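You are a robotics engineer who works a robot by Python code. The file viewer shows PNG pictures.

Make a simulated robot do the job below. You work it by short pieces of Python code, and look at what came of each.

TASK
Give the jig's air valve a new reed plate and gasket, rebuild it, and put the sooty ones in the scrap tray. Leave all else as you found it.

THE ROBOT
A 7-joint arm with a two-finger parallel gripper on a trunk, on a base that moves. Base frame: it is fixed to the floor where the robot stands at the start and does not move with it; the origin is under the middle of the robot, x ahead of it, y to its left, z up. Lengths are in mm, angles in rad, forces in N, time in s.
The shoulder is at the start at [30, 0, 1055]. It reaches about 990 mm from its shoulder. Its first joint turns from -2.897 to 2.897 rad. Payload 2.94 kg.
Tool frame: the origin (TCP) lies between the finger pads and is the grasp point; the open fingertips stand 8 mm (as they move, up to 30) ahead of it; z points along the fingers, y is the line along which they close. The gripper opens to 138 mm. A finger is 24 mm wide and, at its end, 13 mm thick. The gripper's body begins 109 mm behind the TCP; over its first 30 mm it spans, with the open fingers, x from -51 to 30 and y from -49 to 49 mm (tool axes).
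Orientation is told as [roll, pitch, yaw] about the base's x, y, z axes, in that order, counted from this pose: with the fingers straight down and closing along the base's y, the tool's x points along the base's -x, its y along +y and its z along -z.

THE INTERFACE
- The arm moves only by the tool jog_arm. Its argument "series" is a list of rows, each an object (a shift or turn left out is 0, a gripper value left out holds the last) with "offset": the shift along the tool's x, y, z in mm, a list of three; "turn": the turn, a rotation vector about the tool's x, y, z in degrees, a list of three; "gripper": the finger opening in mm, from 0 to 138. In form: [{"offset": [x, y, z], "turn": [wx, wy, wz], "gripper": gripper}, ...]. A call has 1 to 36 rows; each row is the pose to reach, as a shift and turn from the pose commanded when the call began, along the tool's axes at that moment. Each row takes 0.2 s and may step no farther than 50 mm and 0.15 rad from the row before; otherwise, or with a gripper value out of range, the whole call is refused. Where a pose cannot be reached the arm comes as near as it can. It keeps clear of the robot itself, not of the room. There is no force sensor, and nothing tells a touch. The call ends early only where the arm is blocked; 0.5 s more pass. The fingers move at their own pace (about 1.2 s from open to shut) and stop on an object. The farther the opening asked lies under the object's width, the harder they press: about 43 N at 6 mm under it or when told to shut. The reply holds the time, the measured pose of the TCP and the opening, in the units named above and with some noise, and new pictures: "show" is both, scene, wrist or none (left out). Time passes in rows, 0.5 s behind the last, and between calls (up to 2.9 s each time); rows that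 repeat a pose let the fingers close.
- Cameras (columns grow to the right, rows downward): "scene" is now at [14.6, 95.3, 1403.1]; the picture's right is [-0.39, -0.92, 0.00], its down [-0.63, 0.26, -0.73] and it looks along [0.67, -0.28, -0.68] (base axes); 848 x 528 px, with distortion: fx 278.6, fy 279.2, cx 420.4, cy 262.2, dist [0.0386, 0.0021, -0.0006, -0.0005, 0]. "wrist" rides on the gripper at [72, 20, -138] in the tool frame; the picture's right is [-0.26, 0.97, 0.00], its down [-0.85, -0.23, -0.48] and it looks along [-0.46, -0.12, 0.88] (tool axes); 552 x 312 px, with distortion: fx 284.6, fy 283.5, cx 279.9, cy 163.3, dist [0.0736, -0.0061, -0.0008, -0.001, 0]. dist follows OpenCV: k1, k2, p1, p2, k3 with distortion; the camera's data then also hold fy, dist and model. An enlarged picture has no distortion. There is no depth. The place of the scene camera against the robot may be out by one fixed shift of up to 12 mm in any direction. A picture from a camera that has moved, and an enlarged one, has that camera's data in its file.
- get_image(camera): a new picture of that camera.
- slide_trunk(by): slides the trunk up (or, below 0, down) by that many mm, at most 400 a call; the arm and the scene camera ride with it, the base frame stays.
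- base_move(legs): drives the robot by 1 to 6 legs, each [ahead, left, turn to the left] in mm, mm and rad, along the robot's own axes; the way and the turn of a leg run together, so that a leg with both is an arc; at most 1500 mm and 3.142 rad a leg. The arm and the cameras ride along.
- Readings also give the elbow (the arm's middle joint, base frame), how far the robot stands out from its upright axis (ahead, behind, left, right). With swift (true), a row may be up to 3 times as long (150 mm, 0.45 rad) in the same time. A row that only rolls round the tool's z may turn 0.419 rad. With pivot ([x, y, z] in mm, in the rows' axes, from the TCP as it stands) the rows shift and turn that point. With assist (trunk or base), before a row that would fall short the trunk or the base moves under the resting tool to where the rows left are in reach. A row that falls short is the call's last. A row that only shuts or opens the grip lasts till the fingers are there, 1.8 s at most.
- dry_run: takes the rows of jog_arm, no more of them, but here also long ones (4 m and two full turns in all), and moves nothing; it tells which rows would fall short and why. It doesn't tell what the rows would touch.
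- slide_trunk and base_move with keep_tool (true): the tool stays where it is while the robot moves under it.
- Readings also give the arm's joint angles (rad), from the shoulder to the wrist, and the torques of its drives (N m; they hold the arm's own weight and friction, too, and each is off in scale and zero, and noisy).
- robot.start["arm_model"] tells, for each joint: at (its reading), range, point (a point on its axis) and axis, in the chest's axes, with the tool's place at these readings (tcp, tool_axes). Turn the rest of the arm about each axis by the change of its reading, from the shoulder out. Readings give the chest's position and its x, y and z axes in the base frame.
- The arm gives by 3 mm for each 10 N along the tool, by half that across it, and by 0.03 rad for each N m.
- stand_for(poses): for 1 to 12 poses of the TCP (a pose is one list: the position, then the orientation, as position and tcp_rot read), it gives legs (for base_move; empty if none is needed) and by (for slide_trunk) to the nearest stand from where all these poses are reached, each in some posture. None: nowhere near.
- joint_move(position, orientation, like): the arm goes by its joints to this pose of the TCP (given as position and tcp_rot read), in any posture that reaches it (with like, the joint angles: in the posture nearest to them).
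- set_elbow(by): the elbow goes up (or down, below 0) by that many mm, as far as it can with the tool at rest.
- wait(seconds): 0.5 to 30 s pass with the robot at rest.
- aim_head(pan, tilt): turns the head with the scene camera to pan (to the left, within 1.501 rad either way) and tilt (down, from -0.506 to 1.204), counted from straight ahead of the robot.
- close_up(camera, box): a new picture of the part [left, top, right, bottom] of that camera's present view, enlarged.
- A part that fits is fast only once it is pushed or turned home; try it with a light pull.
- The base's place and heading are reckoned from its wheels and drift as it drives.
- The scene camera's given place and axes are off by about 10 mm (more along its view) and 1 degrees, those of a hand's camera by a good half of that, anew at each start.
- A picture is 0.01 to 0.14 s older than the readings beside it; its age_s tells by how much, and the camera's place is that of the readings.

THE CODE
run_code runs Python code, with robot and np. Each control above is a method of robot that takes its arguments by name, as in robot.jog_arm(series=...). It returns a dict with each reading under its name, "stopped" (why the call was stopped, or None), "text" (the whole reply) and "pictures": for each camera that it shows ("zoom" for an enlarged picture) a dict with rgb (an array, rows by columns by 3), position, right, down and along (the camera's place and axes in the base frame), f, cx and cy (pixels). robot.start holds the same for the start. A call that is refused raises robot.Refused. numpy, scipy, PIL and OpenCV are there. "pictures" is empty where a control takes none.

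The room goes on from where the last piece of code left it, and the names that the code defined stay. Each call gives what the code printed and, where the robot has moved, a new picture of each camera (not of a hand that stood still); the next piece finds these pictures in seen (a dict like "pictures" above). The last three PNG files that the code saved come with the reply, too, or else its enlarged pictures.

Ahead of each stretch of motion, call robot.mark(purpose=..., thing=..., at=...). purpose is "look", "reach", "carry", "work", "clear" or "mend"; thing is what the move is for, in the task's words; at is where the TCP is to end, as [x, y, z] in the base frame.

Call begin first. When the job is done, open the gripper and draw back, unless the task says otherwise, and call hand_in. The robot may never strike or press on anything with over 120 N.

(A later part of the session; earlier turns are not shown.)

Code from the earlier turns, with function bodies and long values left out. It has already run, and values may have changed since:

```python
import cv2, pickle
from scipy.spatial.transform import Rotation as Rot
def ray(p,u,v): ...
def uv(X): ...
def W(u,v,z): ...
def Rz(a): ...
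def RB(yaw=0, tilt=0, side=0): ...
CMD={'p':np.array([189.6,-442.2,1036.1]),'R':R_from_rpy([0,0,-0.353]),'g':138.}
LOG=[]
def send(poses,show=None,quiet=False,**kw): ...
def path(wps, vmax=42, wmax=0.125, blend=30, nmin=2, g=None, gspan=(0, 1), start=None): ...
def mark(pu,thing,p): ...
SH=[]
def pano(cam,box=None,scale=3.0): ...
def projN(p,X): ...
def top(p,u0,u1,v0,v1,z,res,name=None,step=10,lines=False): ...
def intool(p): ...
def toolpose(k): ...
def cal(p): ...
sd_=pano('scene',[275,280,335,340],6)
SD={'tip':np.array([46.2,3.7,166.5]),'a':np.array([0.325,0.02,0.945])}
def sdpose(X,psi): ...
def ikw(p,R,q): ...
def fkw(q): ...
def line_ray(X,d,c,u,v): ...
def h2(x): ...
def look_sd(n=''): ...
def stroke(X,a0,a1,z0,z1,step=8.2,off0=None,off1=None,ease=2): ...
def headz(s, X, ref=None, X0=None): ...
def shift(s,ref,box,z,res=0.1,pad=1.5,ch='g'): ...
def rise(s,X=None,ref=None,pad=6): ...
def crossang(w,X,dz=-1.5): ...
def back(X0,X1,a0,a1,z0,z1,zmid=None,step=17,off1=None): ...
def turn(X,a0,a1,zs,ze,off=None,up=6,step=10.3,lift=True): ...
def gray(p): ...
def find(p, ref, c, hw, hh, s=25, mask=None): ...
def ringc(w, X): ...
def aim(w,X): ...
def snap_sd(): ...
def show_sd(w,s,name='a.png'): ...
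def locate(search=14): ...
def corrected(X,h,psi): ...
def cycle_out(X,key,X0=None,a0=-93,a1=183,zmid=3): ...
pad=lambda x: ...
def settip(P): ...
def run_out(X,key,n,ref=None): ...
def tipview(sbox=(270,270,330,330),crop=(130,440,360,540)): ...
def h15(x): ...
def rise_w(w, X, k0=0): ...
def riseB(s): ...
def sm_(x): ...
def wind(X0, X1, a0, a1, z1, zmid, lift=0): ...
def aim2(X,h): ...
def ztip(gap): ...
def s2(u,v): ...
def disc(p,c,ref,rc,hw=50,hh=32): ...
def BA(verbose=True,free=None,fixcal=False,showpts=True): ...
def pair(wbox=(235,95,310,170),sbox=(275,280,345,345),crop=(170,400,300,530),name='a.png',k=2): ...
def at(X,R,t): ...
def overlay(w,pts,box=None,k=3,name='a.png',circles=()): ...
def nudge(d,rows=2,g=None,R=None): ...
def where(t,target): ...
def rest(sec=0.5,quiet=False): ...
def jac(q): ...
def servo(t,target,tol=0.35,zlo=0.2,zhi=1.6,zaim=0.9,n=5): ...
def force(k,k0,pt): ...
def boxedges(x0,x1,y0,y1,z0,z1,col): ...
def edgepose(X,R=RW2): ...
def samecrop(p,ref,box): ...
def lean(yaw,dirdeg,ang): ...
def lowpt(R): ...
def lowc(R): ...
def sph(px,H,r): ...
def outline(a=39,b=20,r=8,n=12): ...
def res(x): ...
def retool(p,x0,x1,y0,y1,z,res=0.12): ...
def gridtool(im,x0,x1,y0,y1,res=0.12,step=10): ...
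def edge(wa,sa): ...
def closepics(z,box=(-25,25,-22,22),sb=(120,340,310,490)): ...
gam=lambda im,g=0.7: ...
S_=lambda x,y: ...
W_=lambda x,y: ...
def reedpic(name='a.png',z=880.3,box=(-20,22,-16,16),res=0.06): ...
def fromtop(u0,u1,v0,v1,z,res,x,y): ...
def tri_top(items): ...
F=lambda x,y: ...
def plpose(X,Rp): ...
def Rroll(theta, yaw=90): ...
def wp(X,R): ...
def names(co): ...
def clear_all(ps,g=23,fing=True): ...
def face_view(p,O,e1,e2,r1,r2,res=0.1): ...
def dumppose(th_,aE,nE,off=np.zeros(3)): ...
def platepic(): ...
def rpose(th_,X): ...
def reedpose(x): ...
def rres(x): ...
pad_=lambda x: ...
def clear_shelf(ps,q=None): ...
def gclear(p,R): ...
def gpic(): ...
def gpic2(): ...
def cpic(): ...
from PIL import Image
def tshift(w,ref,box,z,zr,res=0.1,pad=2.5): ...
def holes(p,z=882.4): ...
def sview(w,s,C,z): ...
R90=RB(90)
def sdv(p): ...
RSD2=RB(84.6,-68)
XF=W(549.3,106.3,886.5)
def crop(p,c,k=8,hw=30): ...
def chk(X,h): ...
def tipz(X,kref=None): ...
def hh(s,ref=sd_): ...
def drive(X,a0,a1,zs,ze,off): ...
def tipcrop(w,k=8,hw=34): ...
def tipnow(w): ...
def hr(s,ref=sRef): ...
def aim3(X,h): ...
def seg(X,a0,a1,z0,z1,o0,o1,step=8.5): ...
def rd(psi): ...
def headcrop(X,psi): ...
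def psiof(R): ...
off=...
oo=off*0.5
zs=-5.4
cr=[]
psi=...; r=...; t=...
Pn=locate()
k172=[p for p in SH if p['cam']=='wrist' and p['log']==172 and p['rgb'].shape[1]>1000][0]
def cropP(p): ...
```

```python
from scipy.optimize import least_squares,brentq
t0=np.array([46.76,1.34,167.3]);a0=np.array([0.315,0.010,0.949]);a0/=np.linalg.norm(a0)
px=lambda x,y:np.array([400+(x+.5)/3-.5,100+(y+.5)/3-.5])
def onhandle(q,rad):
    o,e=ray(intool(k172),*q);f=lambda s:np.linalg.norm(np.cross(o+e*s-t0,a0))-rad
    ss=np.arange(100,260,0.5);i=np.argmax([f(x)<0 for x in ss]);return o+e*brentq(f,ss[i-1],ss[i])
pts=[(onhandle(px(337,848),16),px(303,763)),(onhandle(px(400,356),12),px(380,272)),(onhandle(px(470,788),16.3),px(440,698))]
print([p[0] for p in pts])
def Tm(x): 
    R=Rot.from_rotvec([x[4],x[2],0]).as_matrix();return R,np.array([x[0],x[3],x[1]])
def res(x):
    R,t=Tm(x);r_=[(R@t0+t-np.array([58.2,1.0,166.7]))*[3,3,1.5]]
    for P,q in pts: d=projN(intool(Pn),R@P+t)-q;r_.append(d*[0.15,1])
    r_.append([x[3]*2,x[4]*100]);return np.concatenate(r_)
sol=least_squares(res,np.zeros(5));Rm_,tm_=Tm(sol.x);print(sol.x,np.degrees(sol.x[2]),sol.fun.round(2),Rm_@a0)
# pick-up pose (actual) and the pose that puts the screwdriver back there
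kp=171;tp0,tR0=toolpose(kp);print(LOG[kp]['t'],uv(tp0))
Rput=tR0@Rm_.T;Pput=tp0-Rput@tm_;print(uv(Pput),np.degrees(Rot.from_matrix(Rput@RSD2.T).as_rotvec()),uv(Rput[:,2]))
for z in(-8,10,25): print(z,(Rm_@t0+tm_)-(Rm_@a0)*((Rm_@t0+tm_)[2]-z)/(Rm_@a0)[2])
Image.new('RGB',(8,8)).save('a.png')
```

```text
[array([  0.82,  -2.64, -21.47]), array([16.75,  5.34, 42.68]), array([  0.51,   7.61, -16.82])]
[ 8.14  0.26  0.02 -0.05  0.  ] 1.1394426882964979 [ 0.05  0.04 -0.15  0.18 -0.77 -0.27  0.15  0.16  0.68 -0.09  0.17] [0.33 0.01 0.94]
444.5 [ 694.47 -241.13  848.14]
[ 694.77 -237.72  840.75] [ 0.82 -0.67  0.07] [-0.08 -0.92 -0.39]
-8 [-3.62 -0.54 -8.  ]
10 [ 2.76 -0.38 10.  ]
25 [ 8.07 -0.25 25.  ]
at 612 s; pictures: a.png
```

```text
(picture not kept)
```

```python
SD['tip']=np.array([58.2,1.0,166.7]);a_true=Rm_@a0
cur=CMD['p'].copy();Rc=CMD['R'].copy()
tipc=cur+Rc@SD['tip']
def about(dpsi,dz): R=Rz(np.radians(dpsi))@Rc;return (tipc+[0,0,dz]-R@SD['tip'],R)
RP=RB(84.7,-67);PP=W(693.5,-237.5,846.6)
pre=[(*about(4,0.8),None),(*about(4,4),None),(*about(4,10),None)]
wps=[about(12,42),sdpose(W(533,35,958),-55),sdpose(W(530,-90,968),20),(W(585,-180,1022),RB(72,-38)),(PP+W(-10,2,72),RB(84,-66)),(PP+W(0,0,34),RP),(PP+W(0,0,14),RP)]
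ps=path(wps,vmax=40,wmax=0.135,blend=40,start=pre[-1][:2])
m,qs=clear_shelf(ps);print(len(ps),m,qs[-1],min(clear_all(ps,33,fing=False)));print([uv(p+R@SD['tip']).round(0).tolist() for p,R,g in ps])
Image.new('RGB',(8,8)).save('a.png')
```

```text
36 33.0 [-0.69  1.29 -0.94  1.4  -0.27  1.03 -1.16  0.    0.  ] (4.9, 1, 'box', 5)
[[550.0, 106.0, 898.0], [550.0, 105.0, 910.0], [550.0, 100.0, 919.0], [548.0, 91.0, 927.0], [544.0, 78.0, 936.0], [541.0, 65.0, 942.0], [538.0, 54.0, 947.0], [537.0, 43.0, 951.0], [535.0, 32.0, 955.0], [534.0, 21.0, 958.0], [534.0, 9.0, 960.0], [534.0, -2.0, 961.0], [534.0, -15.0, 962.0], [534.0, -27.0, 963.0], [533.0, -40.0, 964.0], [533.0, -52.0, 965.0], [532.0, -65.0, 965.0], [533.0, -76.0, 963.0], [535.0, -87.0, 959.0], [526.0, -109.0, 953.0], [519.0, -132.0, 946.0], [514.0, -155.0, 939.0], [512.0, -178.0, 932.0], [511.0, -202.0, 928.0], [512.0, -225.0, 925.0], [514.0, -248.0, 923.0], [519.0, -271.0, 923.0], [529.0, -295.0, 919.0], [543.0, -317.0, 916.0], [560.0, -339.0, 917.0], [585.0, -361.0, 916.0], [616.0, -383.0, 911.0], [651.0, -403.0, 902.0], [670.0, -412.0, 886.0], [676.0, -413.0, 859.0], [676.0, -413.0, 849.0]]
at 612 s; pictures: a.png
```

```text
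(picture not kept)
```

```python
for q in [LOG[9]['q'],LOG[40]['q'],LOG[171]['q'],qs[-1][:7],qs[-4][:7],qs[-8][:7],qs[-14][:7]]:
    pts=fkw(q)[2];print(np.round(q,2),[uv(pts[i]).round(0).tolist() for i in(1,3,5,6)])
Image.new('RGB',(8,8)).save('a.png')
```

```text
[-0.61  1.23 -0.76  1.41 -0.49  1.07 -1.  ] [[144.0, -73.0, 1055.0], [443.0, 106.0, 1154.0], [715.0, 11.0, 952.0], [709.0, -54.0, 926.0]]
[-0.35  1.09 -0.31  1.4  -0.91  1.26 -0.77] [[144.0, -73.0, 1055.0], [462.0, 32.0, 1192.0], [716.0, 13.0, 949.0], [710.0, -52.0, 923.0]]
[-0.08  1.07  0.09  1.39 -1.22  1.46 -0.65] [[144.0, -73.0, 1055.0], [475.0, -44.0, 1198.0], [719.0, 6.0, 949.0], [713.0, -58.0, 923.0]]
[-0.69  1.29 -0.94  1.4  -0.27  1.03 -1.16] [[144.0, -73.0, 1055.0], [433.0, 129.0, 1135.0], [718.0, 10.0, 967.0], [712.0, -55.0, 940.0]]
[-0.73  1.11 -0.97  1.49 -0.27  1.07 -1.24] [[144.0, -73.0, 1055.0], [410.0, 127.0, 1198.0], [706.0, 8.0, 1052.0], [698.0, -54.0, 1019.0]]
[-0.8   0.61 -1.02  1.65 -0.11  1.25 -1.34] [[144.0, -73.0, 1055.0], [320.0, 65.0, 1339.0], [643.0, -33.0, 1239.0], [630.0, -72.0, 1182.0]]
[-1.06  0.   -1.14  1.8  -0.09  1.26 -0.74] [[144.0, -73.0, 1055.0], [178.0, -75.0, 1415.0], [526.0, -102.0, 1368.0], [531.0, -109.0, 1299.0]]
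at 612 s; pictures: a.png
```

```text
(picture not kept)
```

```python
ps=path(wps,vmax=44,wmax=0.147,blend=40,start=pre[-1][:2]);print(len(ps))
allp=pre+ps
if len(allp)>36: allp=[pre[0],pre[2]]+ps
print(len(allp),clear_shelf(allp)[0])
mark('carry','screwdriver',PP)
r=send(allp[:36])
if len(allp)>36 and not r['stopped']: r=send(allp[36:])
P=locate();tp,tR=toolpose(len(LOG)-1);print(uv(tp),uv(tp+tR@SD['tip']));k0=len(LOG)-1
Image.fromarray(P['rgb']).save('a.png')
```

```text
33
36 35.5
t 619.8 cmd [ 693.5 -237.5  860.6] err [-2.    1.56  0.9 ] rot err [-0.2  -0.45 -0.14] gap 33.2 
  q [-0.7   1.3  -0.96  1.42 -0.24  1.02 -1.17] tq [  0.11 -17.59  -8.48  -1.7   -1.65   0.69   0.07] elbow [ 429.97  135.18 1131.4 ] trunk [-275.0, 179.0]
[ 691.15 -235.53  860.67] [ 673.38 -410.82  849.04]
at 620 s; pictures: scene, wrist, a.png
```

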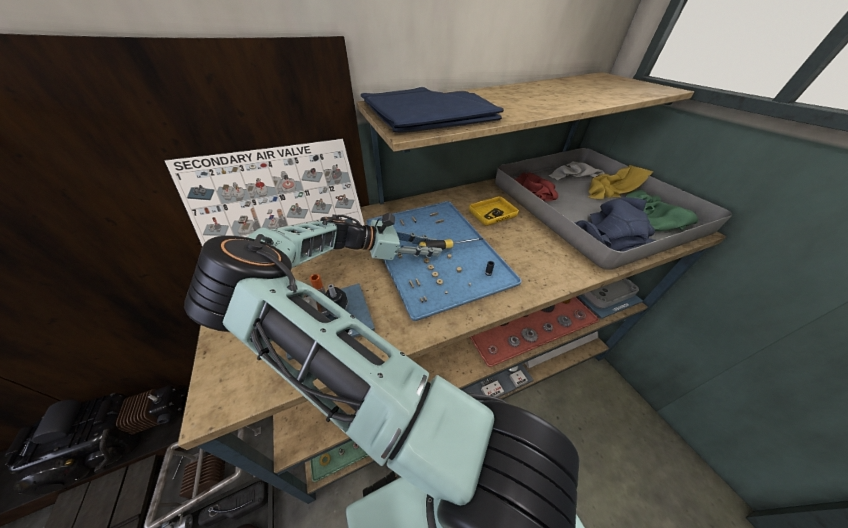

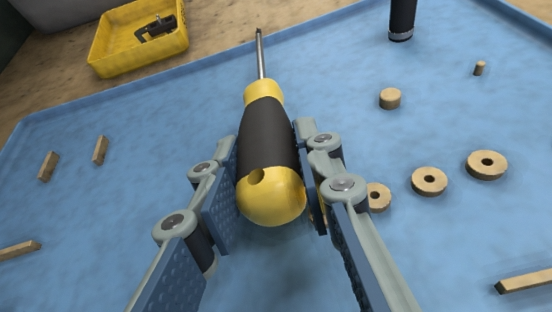

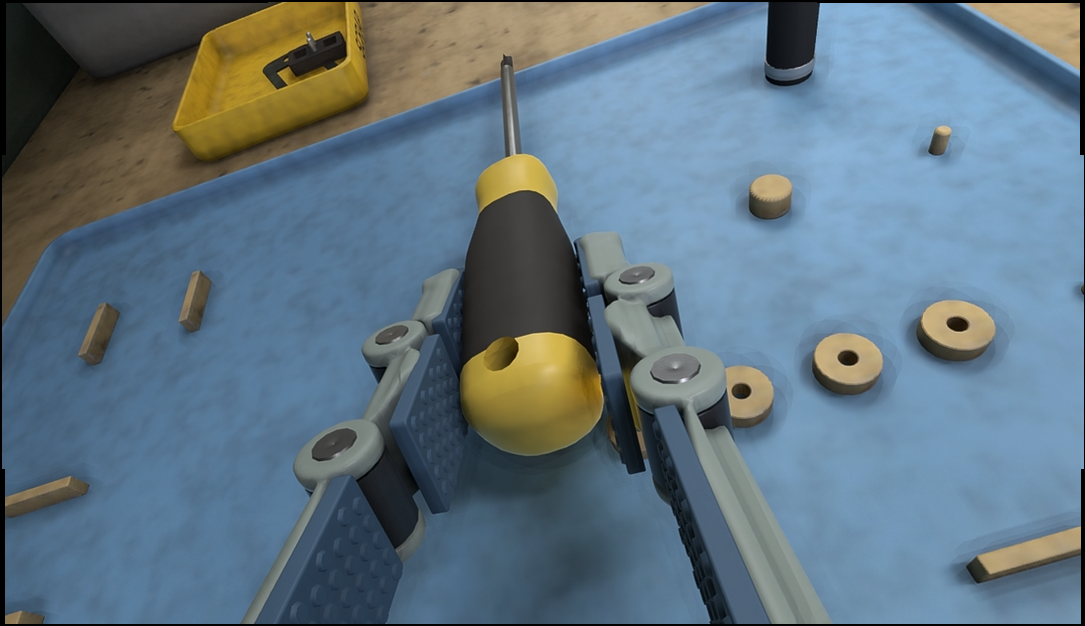

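```python
G=PP+W(1.2,-1.0,0)
r=send(path([(G,RP)],vmax=8))
print(force(len(LOG)-1,k0,np.array([-10,0,28.])))
mark('clear','screwdriver',G+W(0,0,60))
r=send([(G,RP,37),(G,RP,37),(G,RP,37),(G,RP,45)])
P=locate();tp,tR=toolpose(len(LOG)-1);print(uv(tp))
s=pano('scene',[405,228,495,272],6)
Image.fromarray(P['rgb']).save('a.png');Image.fromarray(s['rgb']).save('b.png')
```

```text
t 621.0 cmd [ 694.7 -238.5  846.6] err [-2.28  1.51  0.1 ] rot err [-0.05 -0.42  0.16] gap 33.2 
  q [-0.69  1.32 -0.95  1.4  -0.24  1.01 -1.16] tq [ -0.46 -18.23  -8.6   -1.46  -1.69   0.7    0.08] elbow [ 433.72  136.56 1123.1 ] trunk [-275.0, 179.0]
(array([-0.11, -0.67, -0.57]), array([-0.27, -0.19,  0.82]))
t 622.3 cmd [ 694.7 -238.5  846.6] err [-2.26  1.74  0.1 ] rot err [-0.07 -0.46  0.27] gap 45.2 
  q [-0.69  1.32 -0.95  1.41 -0.24  1.01 -1.16] tq [ -0.09 -17.8   -8.08  -1.52  -1.46   0.67   0.03] elbow [ 433.72  136.56 1123.1 ] trunk [-275.0, 179.0]
[ 692.73 -236.59  846.93]
at 622 s; pictures: scene, wrist, a.png, b.png
```

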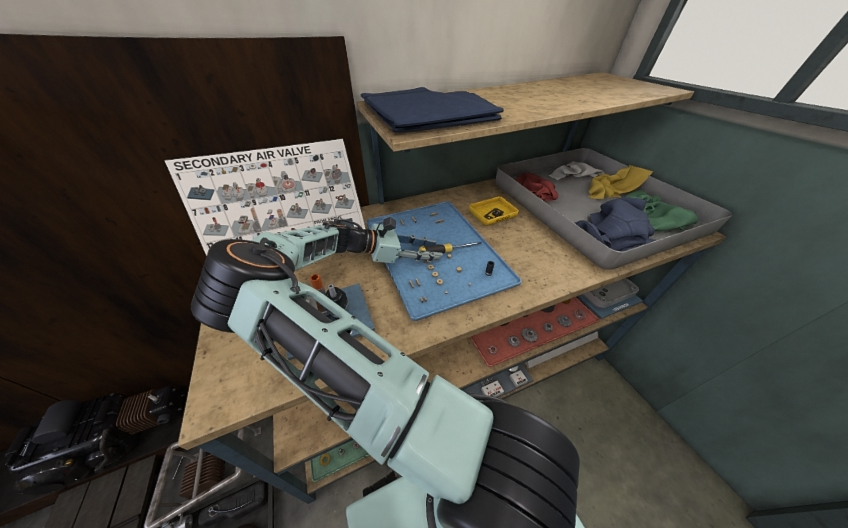

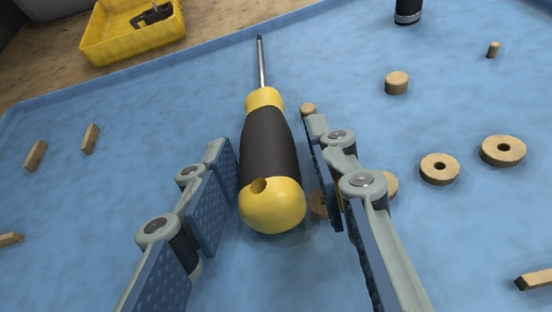

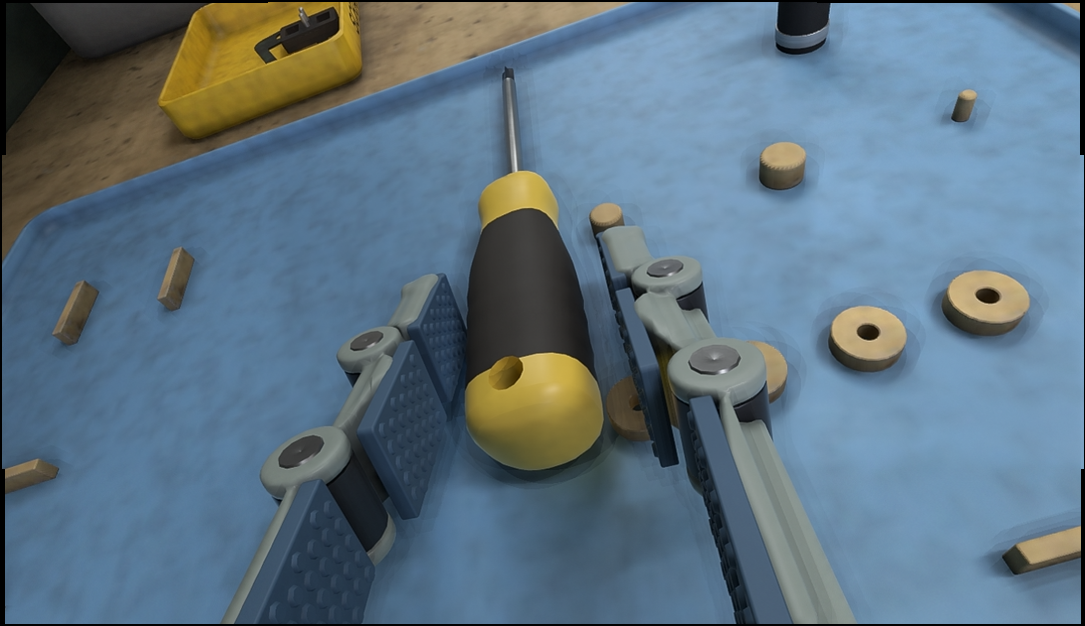

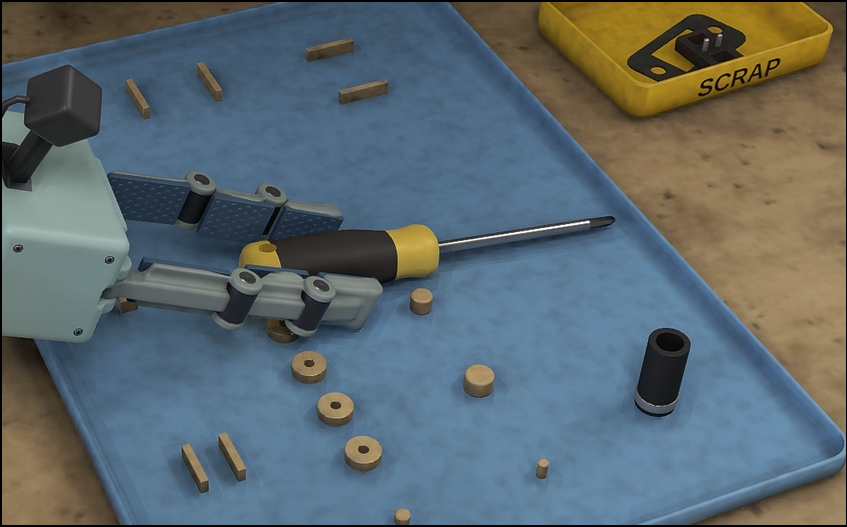

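```python
GH=W(560.8,-361.6,868.5)
wps=[(G+W(-2,2,48),RP),(W(615,-285,945),RB(87,-36)),(GH+W(2,4,62),RB(90,-3)),(GH+W(0,0,30),R90)]
ps=path(wps,vmax=42,wmax=0.135,blend=30)
ps=[(p,R,(34 if i>=5 else None)) for i,(p,R,g) in enumerate(ps)]
m,qs=clear_shelf(ps);print(len(ps),m,qs[-1],clear_all(ps,40))
if m>25:
    mark('reach','hose',GH);r=send(ps)
    P=locate();tp,tR=toolpose(len(LOG)-1);print(uv(tp))
    w=pano('wrist',[225,70,320,165],6);Image.fromarray(w['rgb']).save('a.png')
    Image.fromarray(np.hstack([gam(top(cal(w),545,575,-376,-346,z,0.06,None,5)) for z in(863.2,823.8)])).save('b.png')
    sV=pano('scene',[285,280,340,335],6);Image.fromarray(sV['rgb']).save('c.png')
else: Image.new('RGB',(8,8)).save('a.png')
```

```text
13 39.2 [ 0.22  0.57 -0.52  1.69  0.33  0.97 -2.43  0.    0.  ] [(-11.7, 8, 'box', 2), (6.9, 8, 'box', 2), (27.4, 5, 'box', 2), (41.8, 5, 'box', 2), (53.8, 5, 'box', 2), (63.9, 5, 'box', 2), (70.8, 5, 'box', 2), (74.5, 5, 'box', 2), (67.6, 8, 'cap', 3), (60.1, 8, 'cap', 3), (50.9, 8, 'cap', 3), (37.6, 8, 'cap', 3), (29.3, 8, 'cap', 3)]
t 625.4 cmd [ 560.8 -361.6  898.5] err [-0.98  1.67  0.1 ] rot err [ 0.05 -0.2   0.04] gap 33.9 
  q [ 0.22  0.57 -0.53  1.7   0.34  0.97 -2.44] tq [ -0.55 -14.99  -2.33  -5.21  -0.05   0.01   0.07] elbow [ 352.24 -131.99 1343.9 ] trunk [-275.0, 179.0]
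[ 559.62 -359.85  898.46]
at 625 s; pictures: scene, wrist, a.png, b.png, c.png
```

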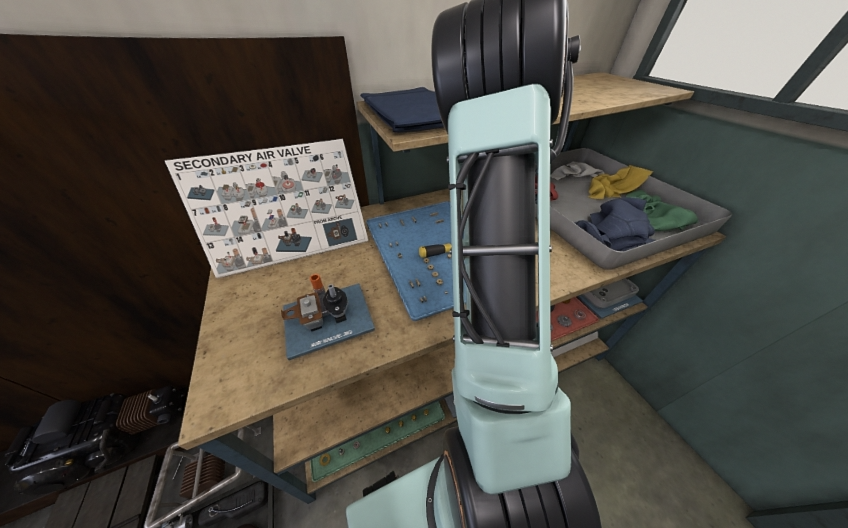

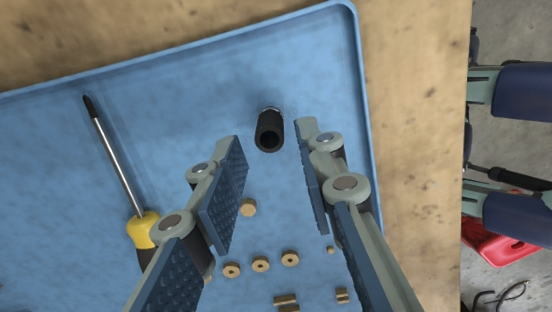

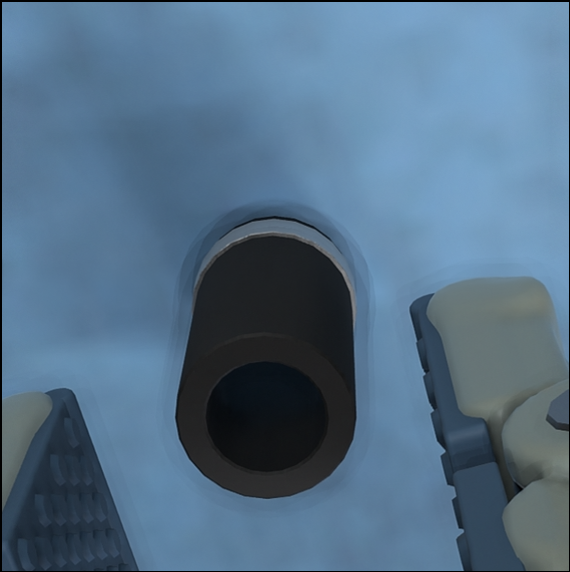

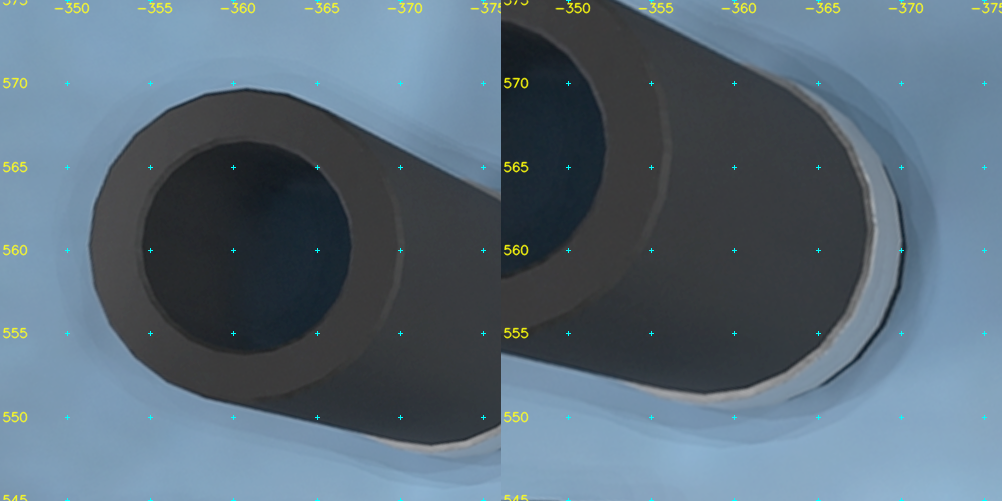

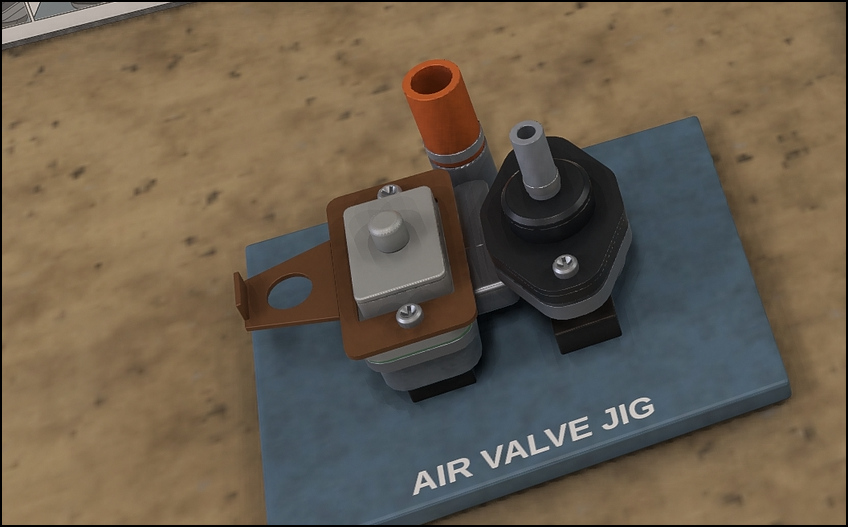

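```python
def stack(p):
    b=shift(p,sd_,(544,556,44,58),886.5,ch='g');c=shift(p,sd_,(555,585,132,156),882.5,ch='s',pad=3);d=shift(p,sd_,(552,570,86,98),892.5,ch='g',pad=3);d2=shift(p,sd_,(594,606,86,98),892.5,ch='g',pad=3);c2=shift(p,sd_,(536,552,80,96),882.5,ch='s',pad=3);d3=shift(p,sd_,(552,570,114,126),892.5,ch='g',pad=3)
    print('ref',b.round(2),'bracket tab',(c-b*[1,1,0]).round(2),'br. corner',(c2-b*[1,1,0]).round(2),'cover front R',(d-b*[1,1,0]).round(2),'front L',(d3-b*[1,1,0]).round(2),'cover rear',(d2-b*[1,1,0]).round(2),'\n',hh(p),hr(p))
stack(sV)
def fv(p): return gam(top(cal(p),505,570,72,140,882.5,0.09,None,10))
Image.fromarray(np.hstack([fv(sd_),fv(sV)])).save('a.png')
```

```text
ref [-0.33 -0.09  0.98] bracket tab [-0.75  0.66  1.  ] br. corner [-0.32  0.19  0.92] cover front R [-0.13  0.48  0.99] front L [-0.08  0.35  0.99] cover rear [-0.09  0.4   0.99] 
 (np.float64(-0.24), array([-0.53, -0.11,  0.99]), array([-0.33, -0.09,  0.98])) (np.float64(-0.45), array([-0.69, -0.08,  0.99]), array([-0.27, -0.1 ,  0.98]))
at 625 s; pictures: a.png
```

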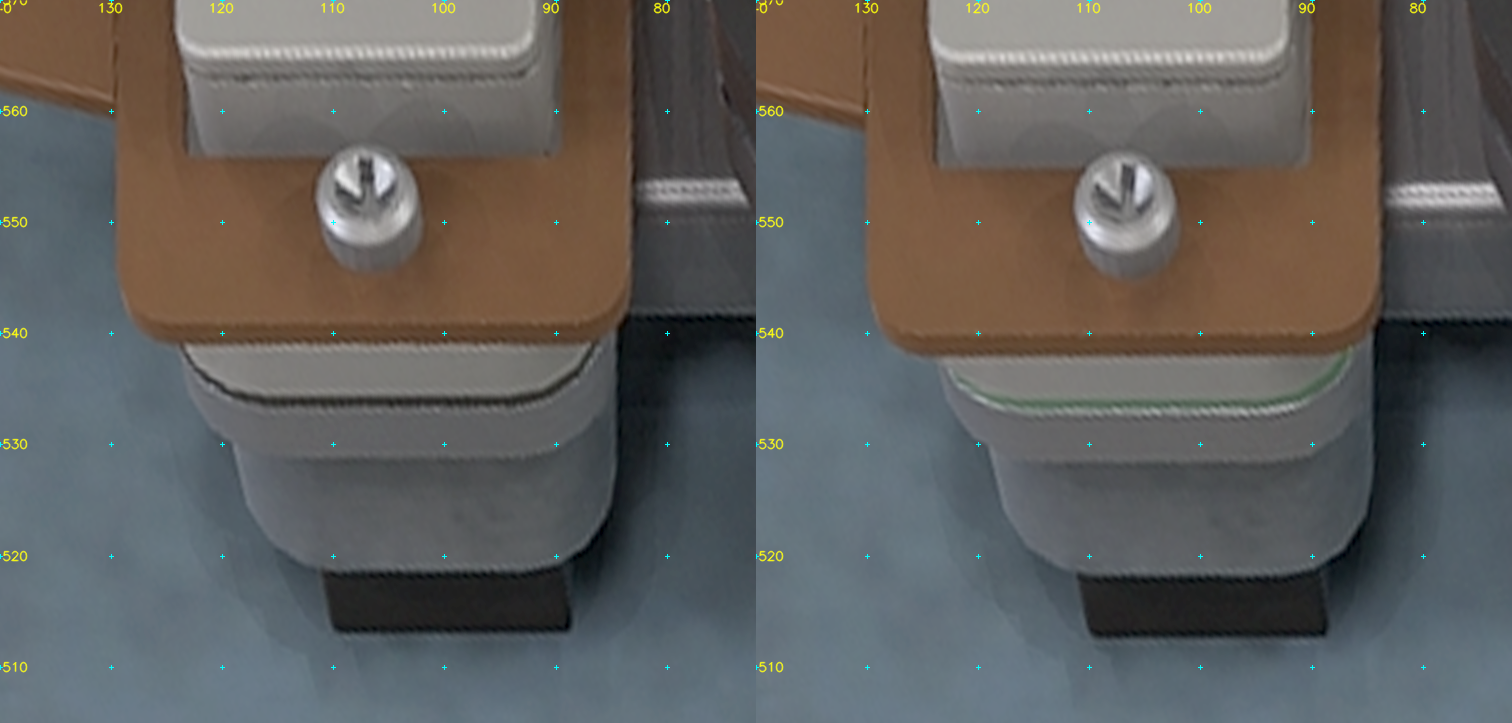

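```python
G=CMD['p']+W(0.4,-0.7,-30)
r=send(path([(G,R90)],vmax=18)+[(G,R90,None),(G,R90,10)])
P=locate();tp,tR=toolpose(len(LOG)-1);print(uv(tp))
wH=pano('wrist',[225,95,320,190],6);Image.fromarray(wH['rgb']).save('a.png')
Image.fromarray(np.hstack([gridtool(gam(retool(wH,-15,15,-15,15,tp[2]-z,0.06)),-15,15,-15,15,0.06,5) for z in(863.2,823.8)])).save('b.png')
```

```text
t 627.1 cmd [ 561.2 -362.3  868.5] err [-0.78  1.31  0.  ] rot err [ 0.05 -0.2   0.04] gap 19.3 
  q [ 0.24  0.61 -0.5   1.72  0.36  0.9  -2.46] tq [ -0.02 -15.54  -2.5   -5.45  -0.1    0.08   0.02] elbow [ 362.53 -139.39 1333.9 ] trunk [-275.0, 179.0]
[ 560.14 -360.72  868.59]
at 627 s; pictures: scene, wrist, a.png, b.png
```

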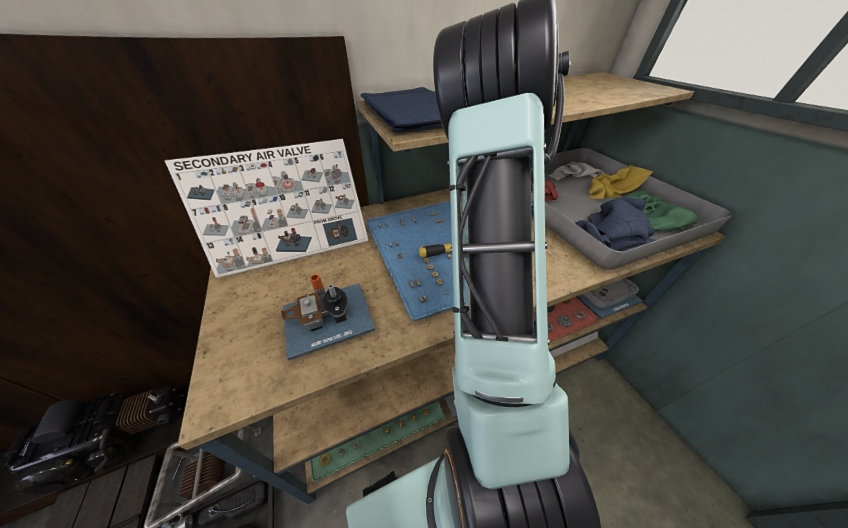

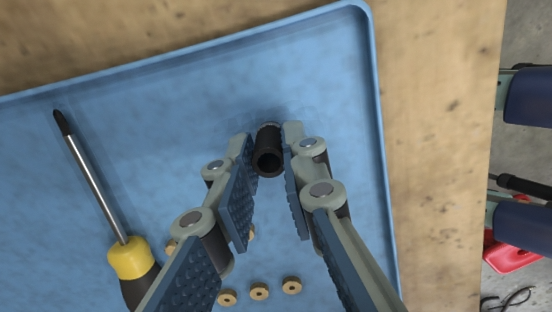

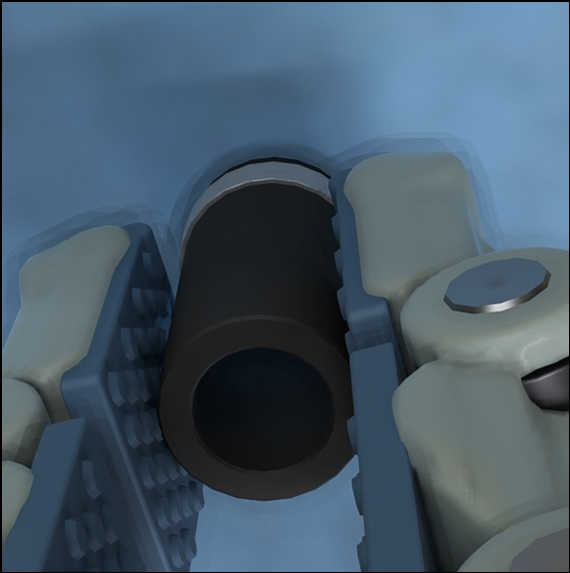

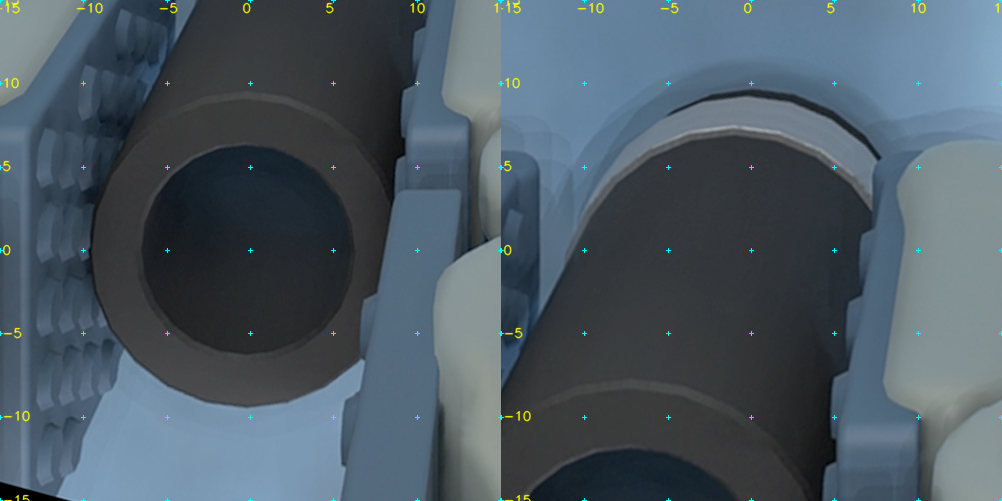

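```python
tH=np.array([0.05,0,44.8]);XN=W(579.5,106.75,902.5)
PH=at(XN,R90,tH)
wps=[(CMD['p']+W(0,2,50),R90),(W(562,-60,990),R90),(W(576,85,996),R90),(PH+W(0.8,0,26),R90),(PH+W(0.8,0,7),R90)]
ps=path(wps,vmax=44,blend=30)
print(len(ps),clear_shelf(ps)[0],[uv(p+R@tH).round(0).tolist() for p,R,g in ps])
mark('carry','hose',PH-[0,0,10]);r=send(ps);k0=len(LOG)-1
E=where(tH,XN)
w=pano('wrist',[225,85,320,180],6);s=pano('scene',[285,275,335,325],6)
Image.fromarray(w['rgb']).save('a.png');Image.fromarray(s['rgb']).save('b.png')
Image.fromarray(np.hstack([gam(top(cal(w),564,594,92,122,z,0.06,None,5)) for z in(902.3,892.4)]+[gam(top(cal(s),564,594,92,122,z,0.06,None,5)) for z in(902.3,)])).save('c.png')
```

```text
15 94.3 [[561.0, -362.0, 834.0], [561.0, -358.0, 863.0], [561.0, -326.0, 882.0], [561.0, -284.0, 892.0], [562.0, -243.0, 902.0], [562.0, -201.0, 912.0], [562.0, -160.0, 921.0], [562.0, -118.0, 931.0], [562.0, -77.0, 941.0], [564.0, -34.0, 946.0], [569.0, 8.0, 948.0], [573.0, 50.0, 950.0], [577.0, 92.0, 943.0], [580.0, 107.0, 920.0], [580.0, 107.0, 910.0]]
t 630.5 cmd [580.3 106.8 954.3] err [-1.21  1.31  2.3 ] rot err [ 0.05 -0.2   0.04] gap 19.3 
  q [-0.64  0.36 -0.32  1.78  0.13  1.02 -1.29] tq [  0.2  -13.94  -0.65  -5.82   0.     0.    -0.03] elbow [ 275.74   12.8  1379.5 ] trunk [-275.0, 179.0]
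  off target [-1.14  1.82  9.72]
at 630 s; pictures: scene, wrist, a.png, b.png, c.png
```

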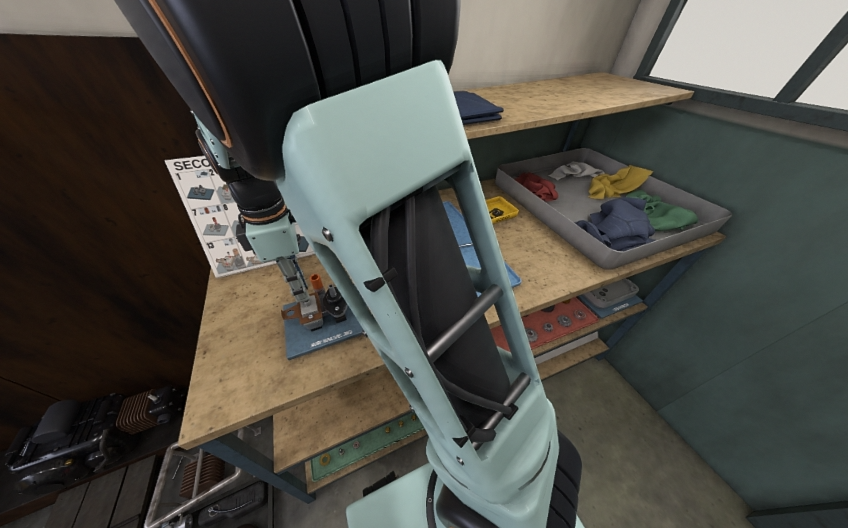

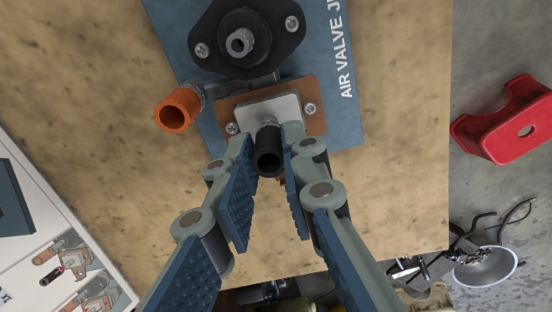

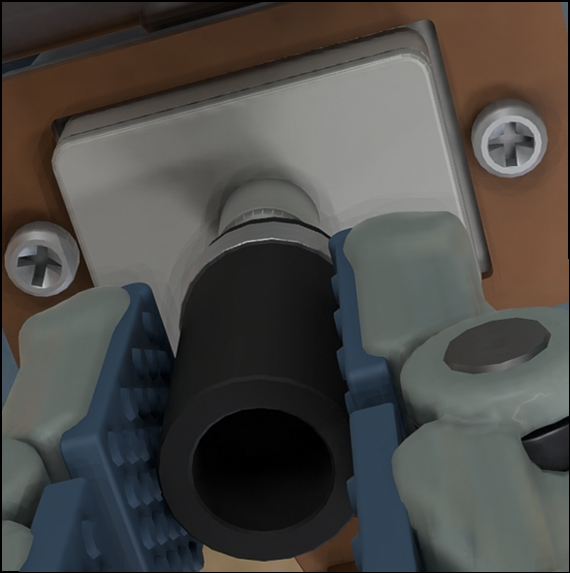

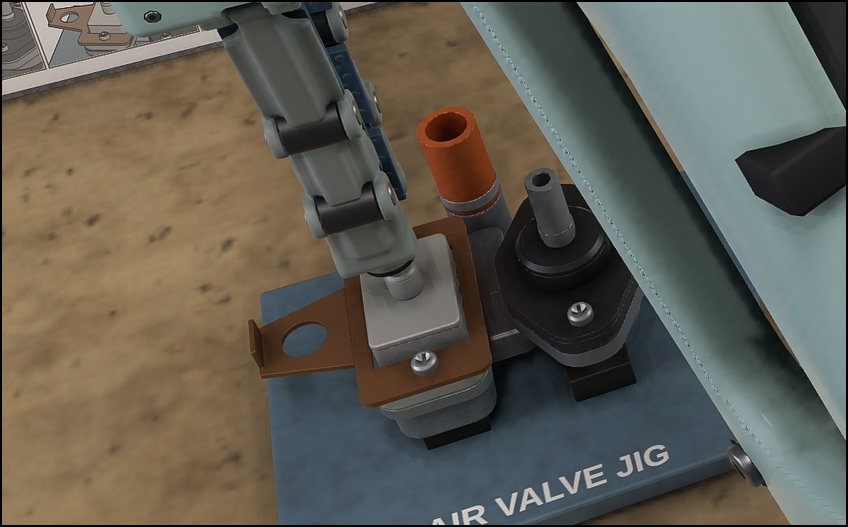

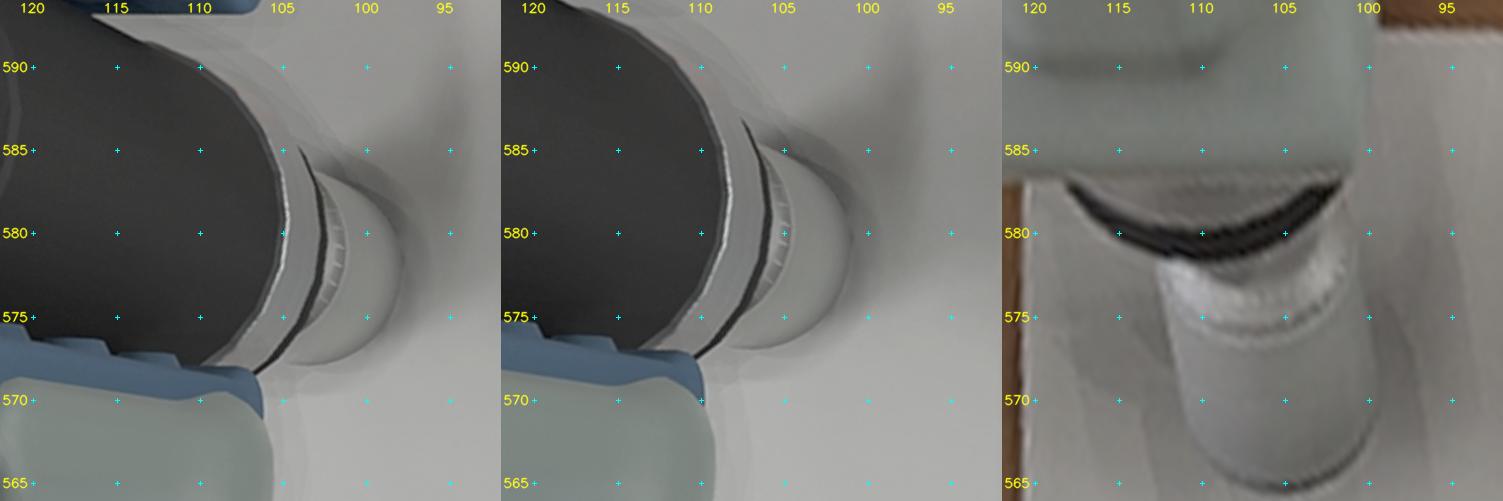

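```python
XN=W(579.25,106.95,902.5)
G=CMD['p']+W(0.9,-1.5,-8.6)
r=send(path([(G,R90)],vmax=8));k0=len(LOG)-1
E=where(tH,XN)
w=pano('wrist',[225,85,320,180],6);s=pano('scene',[285,275,335,325],6)
Image.fromarray(np.hstack([gam(top(cal(w),564,594,92,122,z,0.06,None,5)) for z in(892.4,)]+[gam(top(cal(s),564,594,92,122,z,0.06,None,5)) for z in(902.3,)])).save('c.png')
```

```text
t 631.3 cmd [581.2 105.3 945.7] err [-1.57  1.62  1.8 ] rot err [ 0.05 -0.2   0.04] gap 19.3 
  q [-0.64  0.37 -0.31  1.79  0.13  1.   -1.3 ] tq [ -0.06 -13.37  -0.73  -6.35  -0.18  -0.02   0.06] elbow [ 278.51   15.42 1378.  ] trunk [-275.0, 179.0]
  off target [0.26 0.4  0.57]
at 631 s; pictures: scene, wrist, c.png
```

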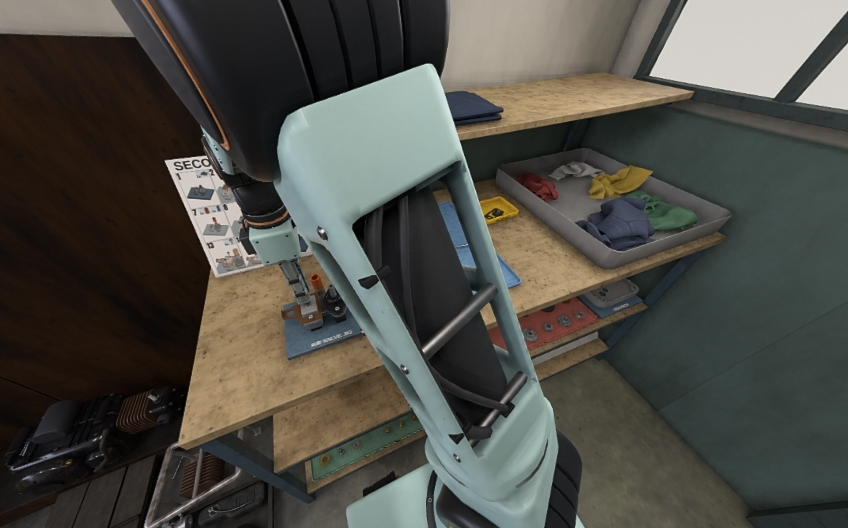

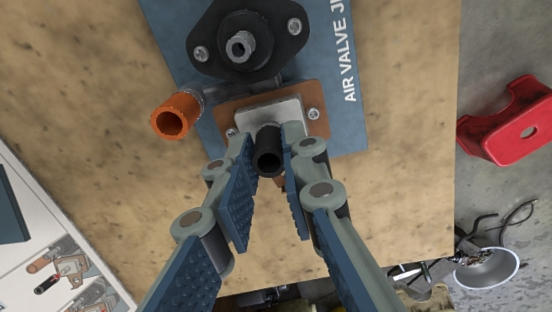

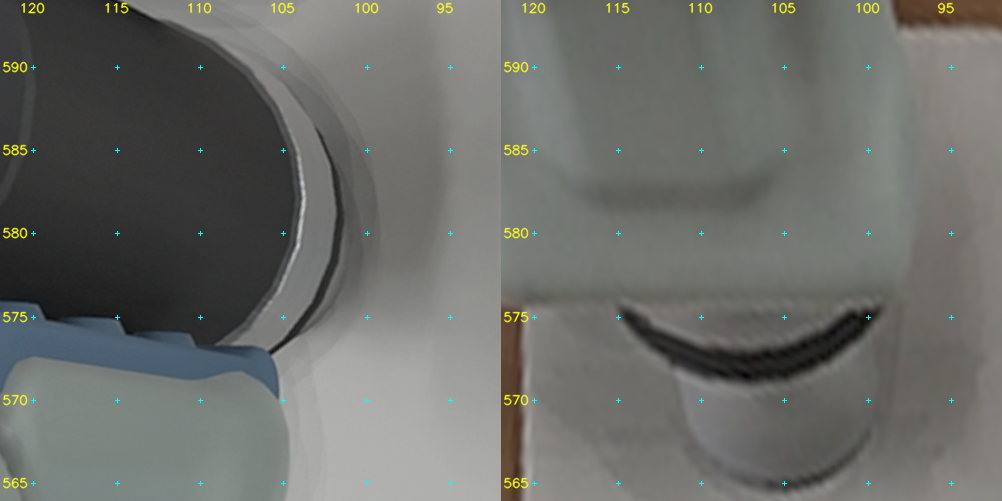

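```python
G=CMD['p']+W(-0.2,-0.35,-13)
mark('work','hose',G)
r=send(path([(G,R90)],vmax=4))
E=where(tH,XN);print(force(len(LOG)-1,k0,tH))
def hosepic():
    w=pano('wrist',[225,95,320,190],6);s=pano('scene',[285,275,335,325],6)
    a=gridtool(gam(retool(w,-15,15,-15,15,5.39,0.06)),-15,15,-15,15,0.06,5)
    Image.fromarray(np.hstack([a[:500],gam(top(cal(w),564,594,92,122,892.4,0.06,None,5))[:500],gam(top(cal(s),560,590,92,122,892.4,0.06,None,5))[:500]])).save('c.png');return w,s
w,s=hosepic()
```

```text
t 632.7 cmd [581.   104.95 932.7 ] err [-2.2  2.2  5.2] rot err [ 0.12 -0.35 -0.07] gap 19.3 
  q [-0.63  0.38 -0.31  1.8   0.14  0.97 -1.3 ] tq [  1.12 -10.2   -1.25  -4.78  -0.42  -0.43  -0.03] elbow [ 278.2    19.14 1378.1 ] trunk [-275.0, 179.0]
  off target [-0.13  0.25 -9.71]
(array([-1.27,  1.44,  7.06]), array([-0.94,  1.65, -7.06]))
at 633 s; pictures: scene, wrist, c.png
```

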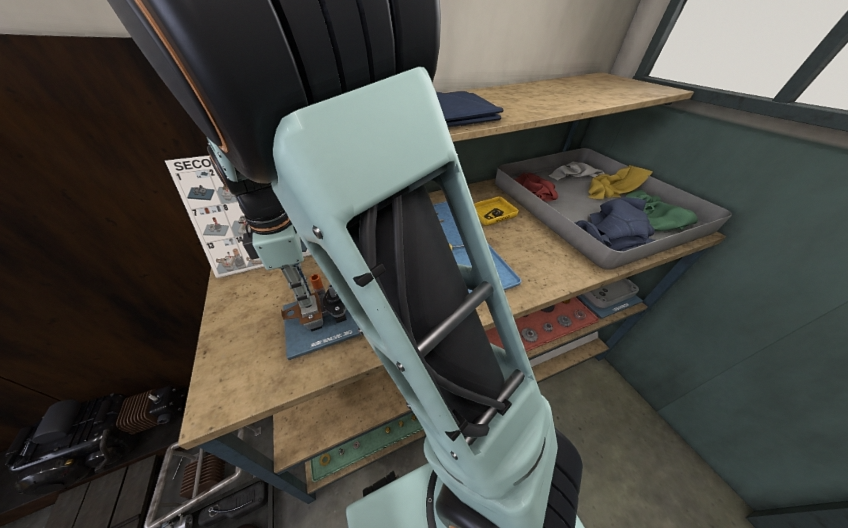

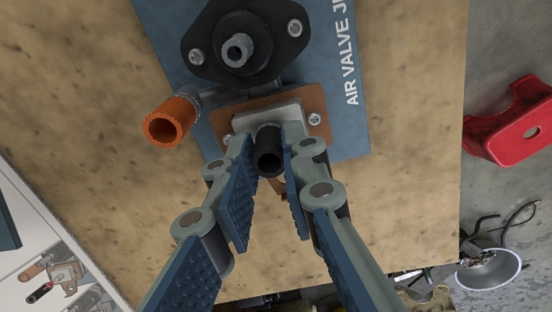

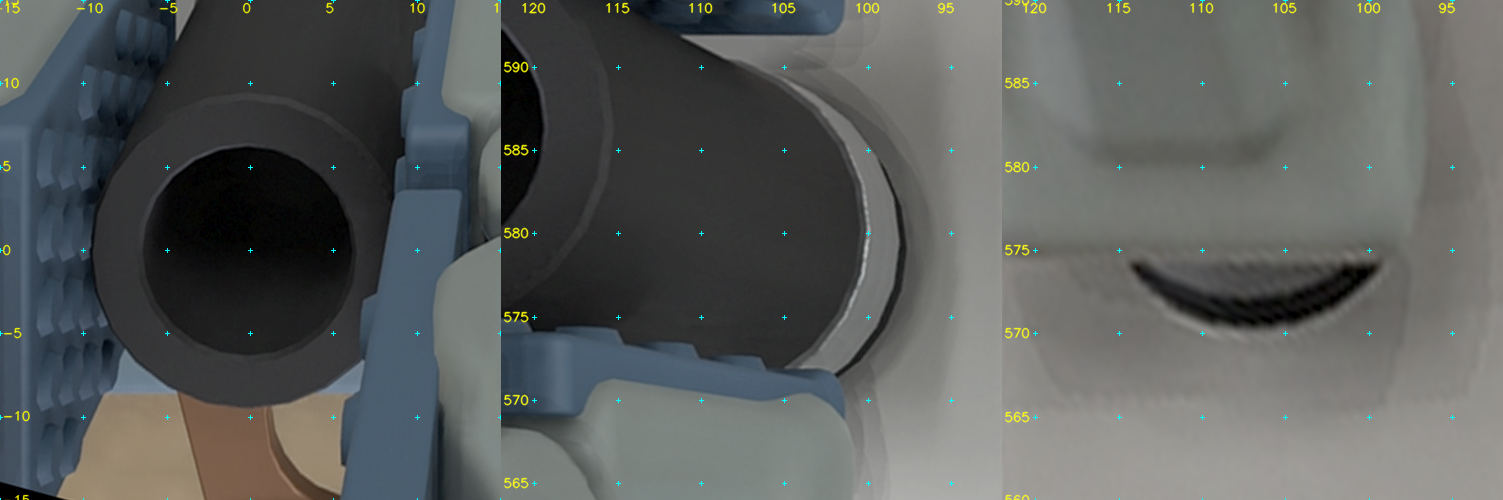

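```python
G1=CMD['p']+W(0,0,-4)
r=send(path([(G1,R90)],vmax=3));E=where(tH,XN);print(force(len(LOG)-1,k0,tH))
G2=G1*[1,1,0]+[0,0,939.3]
r=send(path([(G2,R90)],vmax=4));E=where(tH,XN);print(force(len(LOG)-1,k0,tH))
w,s=hosepic()
```

```text
t 633.5 cmd [581.   104.95 928.7 ] err [-2.29  2.17  9.2 ] rot err [ 0.31 -0.48 -0.19] gap 19.3 
  q [-0.63  0.38 -0.3   1.8   0.14  0.97 -1.31] tq [ 1.76 -5.83 -1.41 -1.48 -0.73 -0.67 -0.03] elbow [ 282.79   19.12 1374.8 ] trunk [-275.0, 179.0]
  off target [-0.15  0.25 -9.75]
(array([-1.85,  2.67, 17.67]), array([ -1.98,   2.55, -17.67]))
t 634.8 cmd [581.   104.95 939.3 ] err [-2.2  2.2 -1.4] rot err [ 0.1  -0.4   0.04] gap 19.3 
  q [-0.63  0.38 -0.3   1.81  0.14  0.97 -1.3 ] tq [  1.18 -16.05  -1.67  -6.45  -0.71   0.81   0.06] elbow [ 278.9    18.12 1378.3 ] trunk [-275.0, 179.0]
  off target [-0.13  0.25 -9.68]
(array([ 3.  ,  1.95, -6.03]), array([-2.83, -2.1 ,  6.06]))
at 635 s; pictures: scene, wrist, c.png
```

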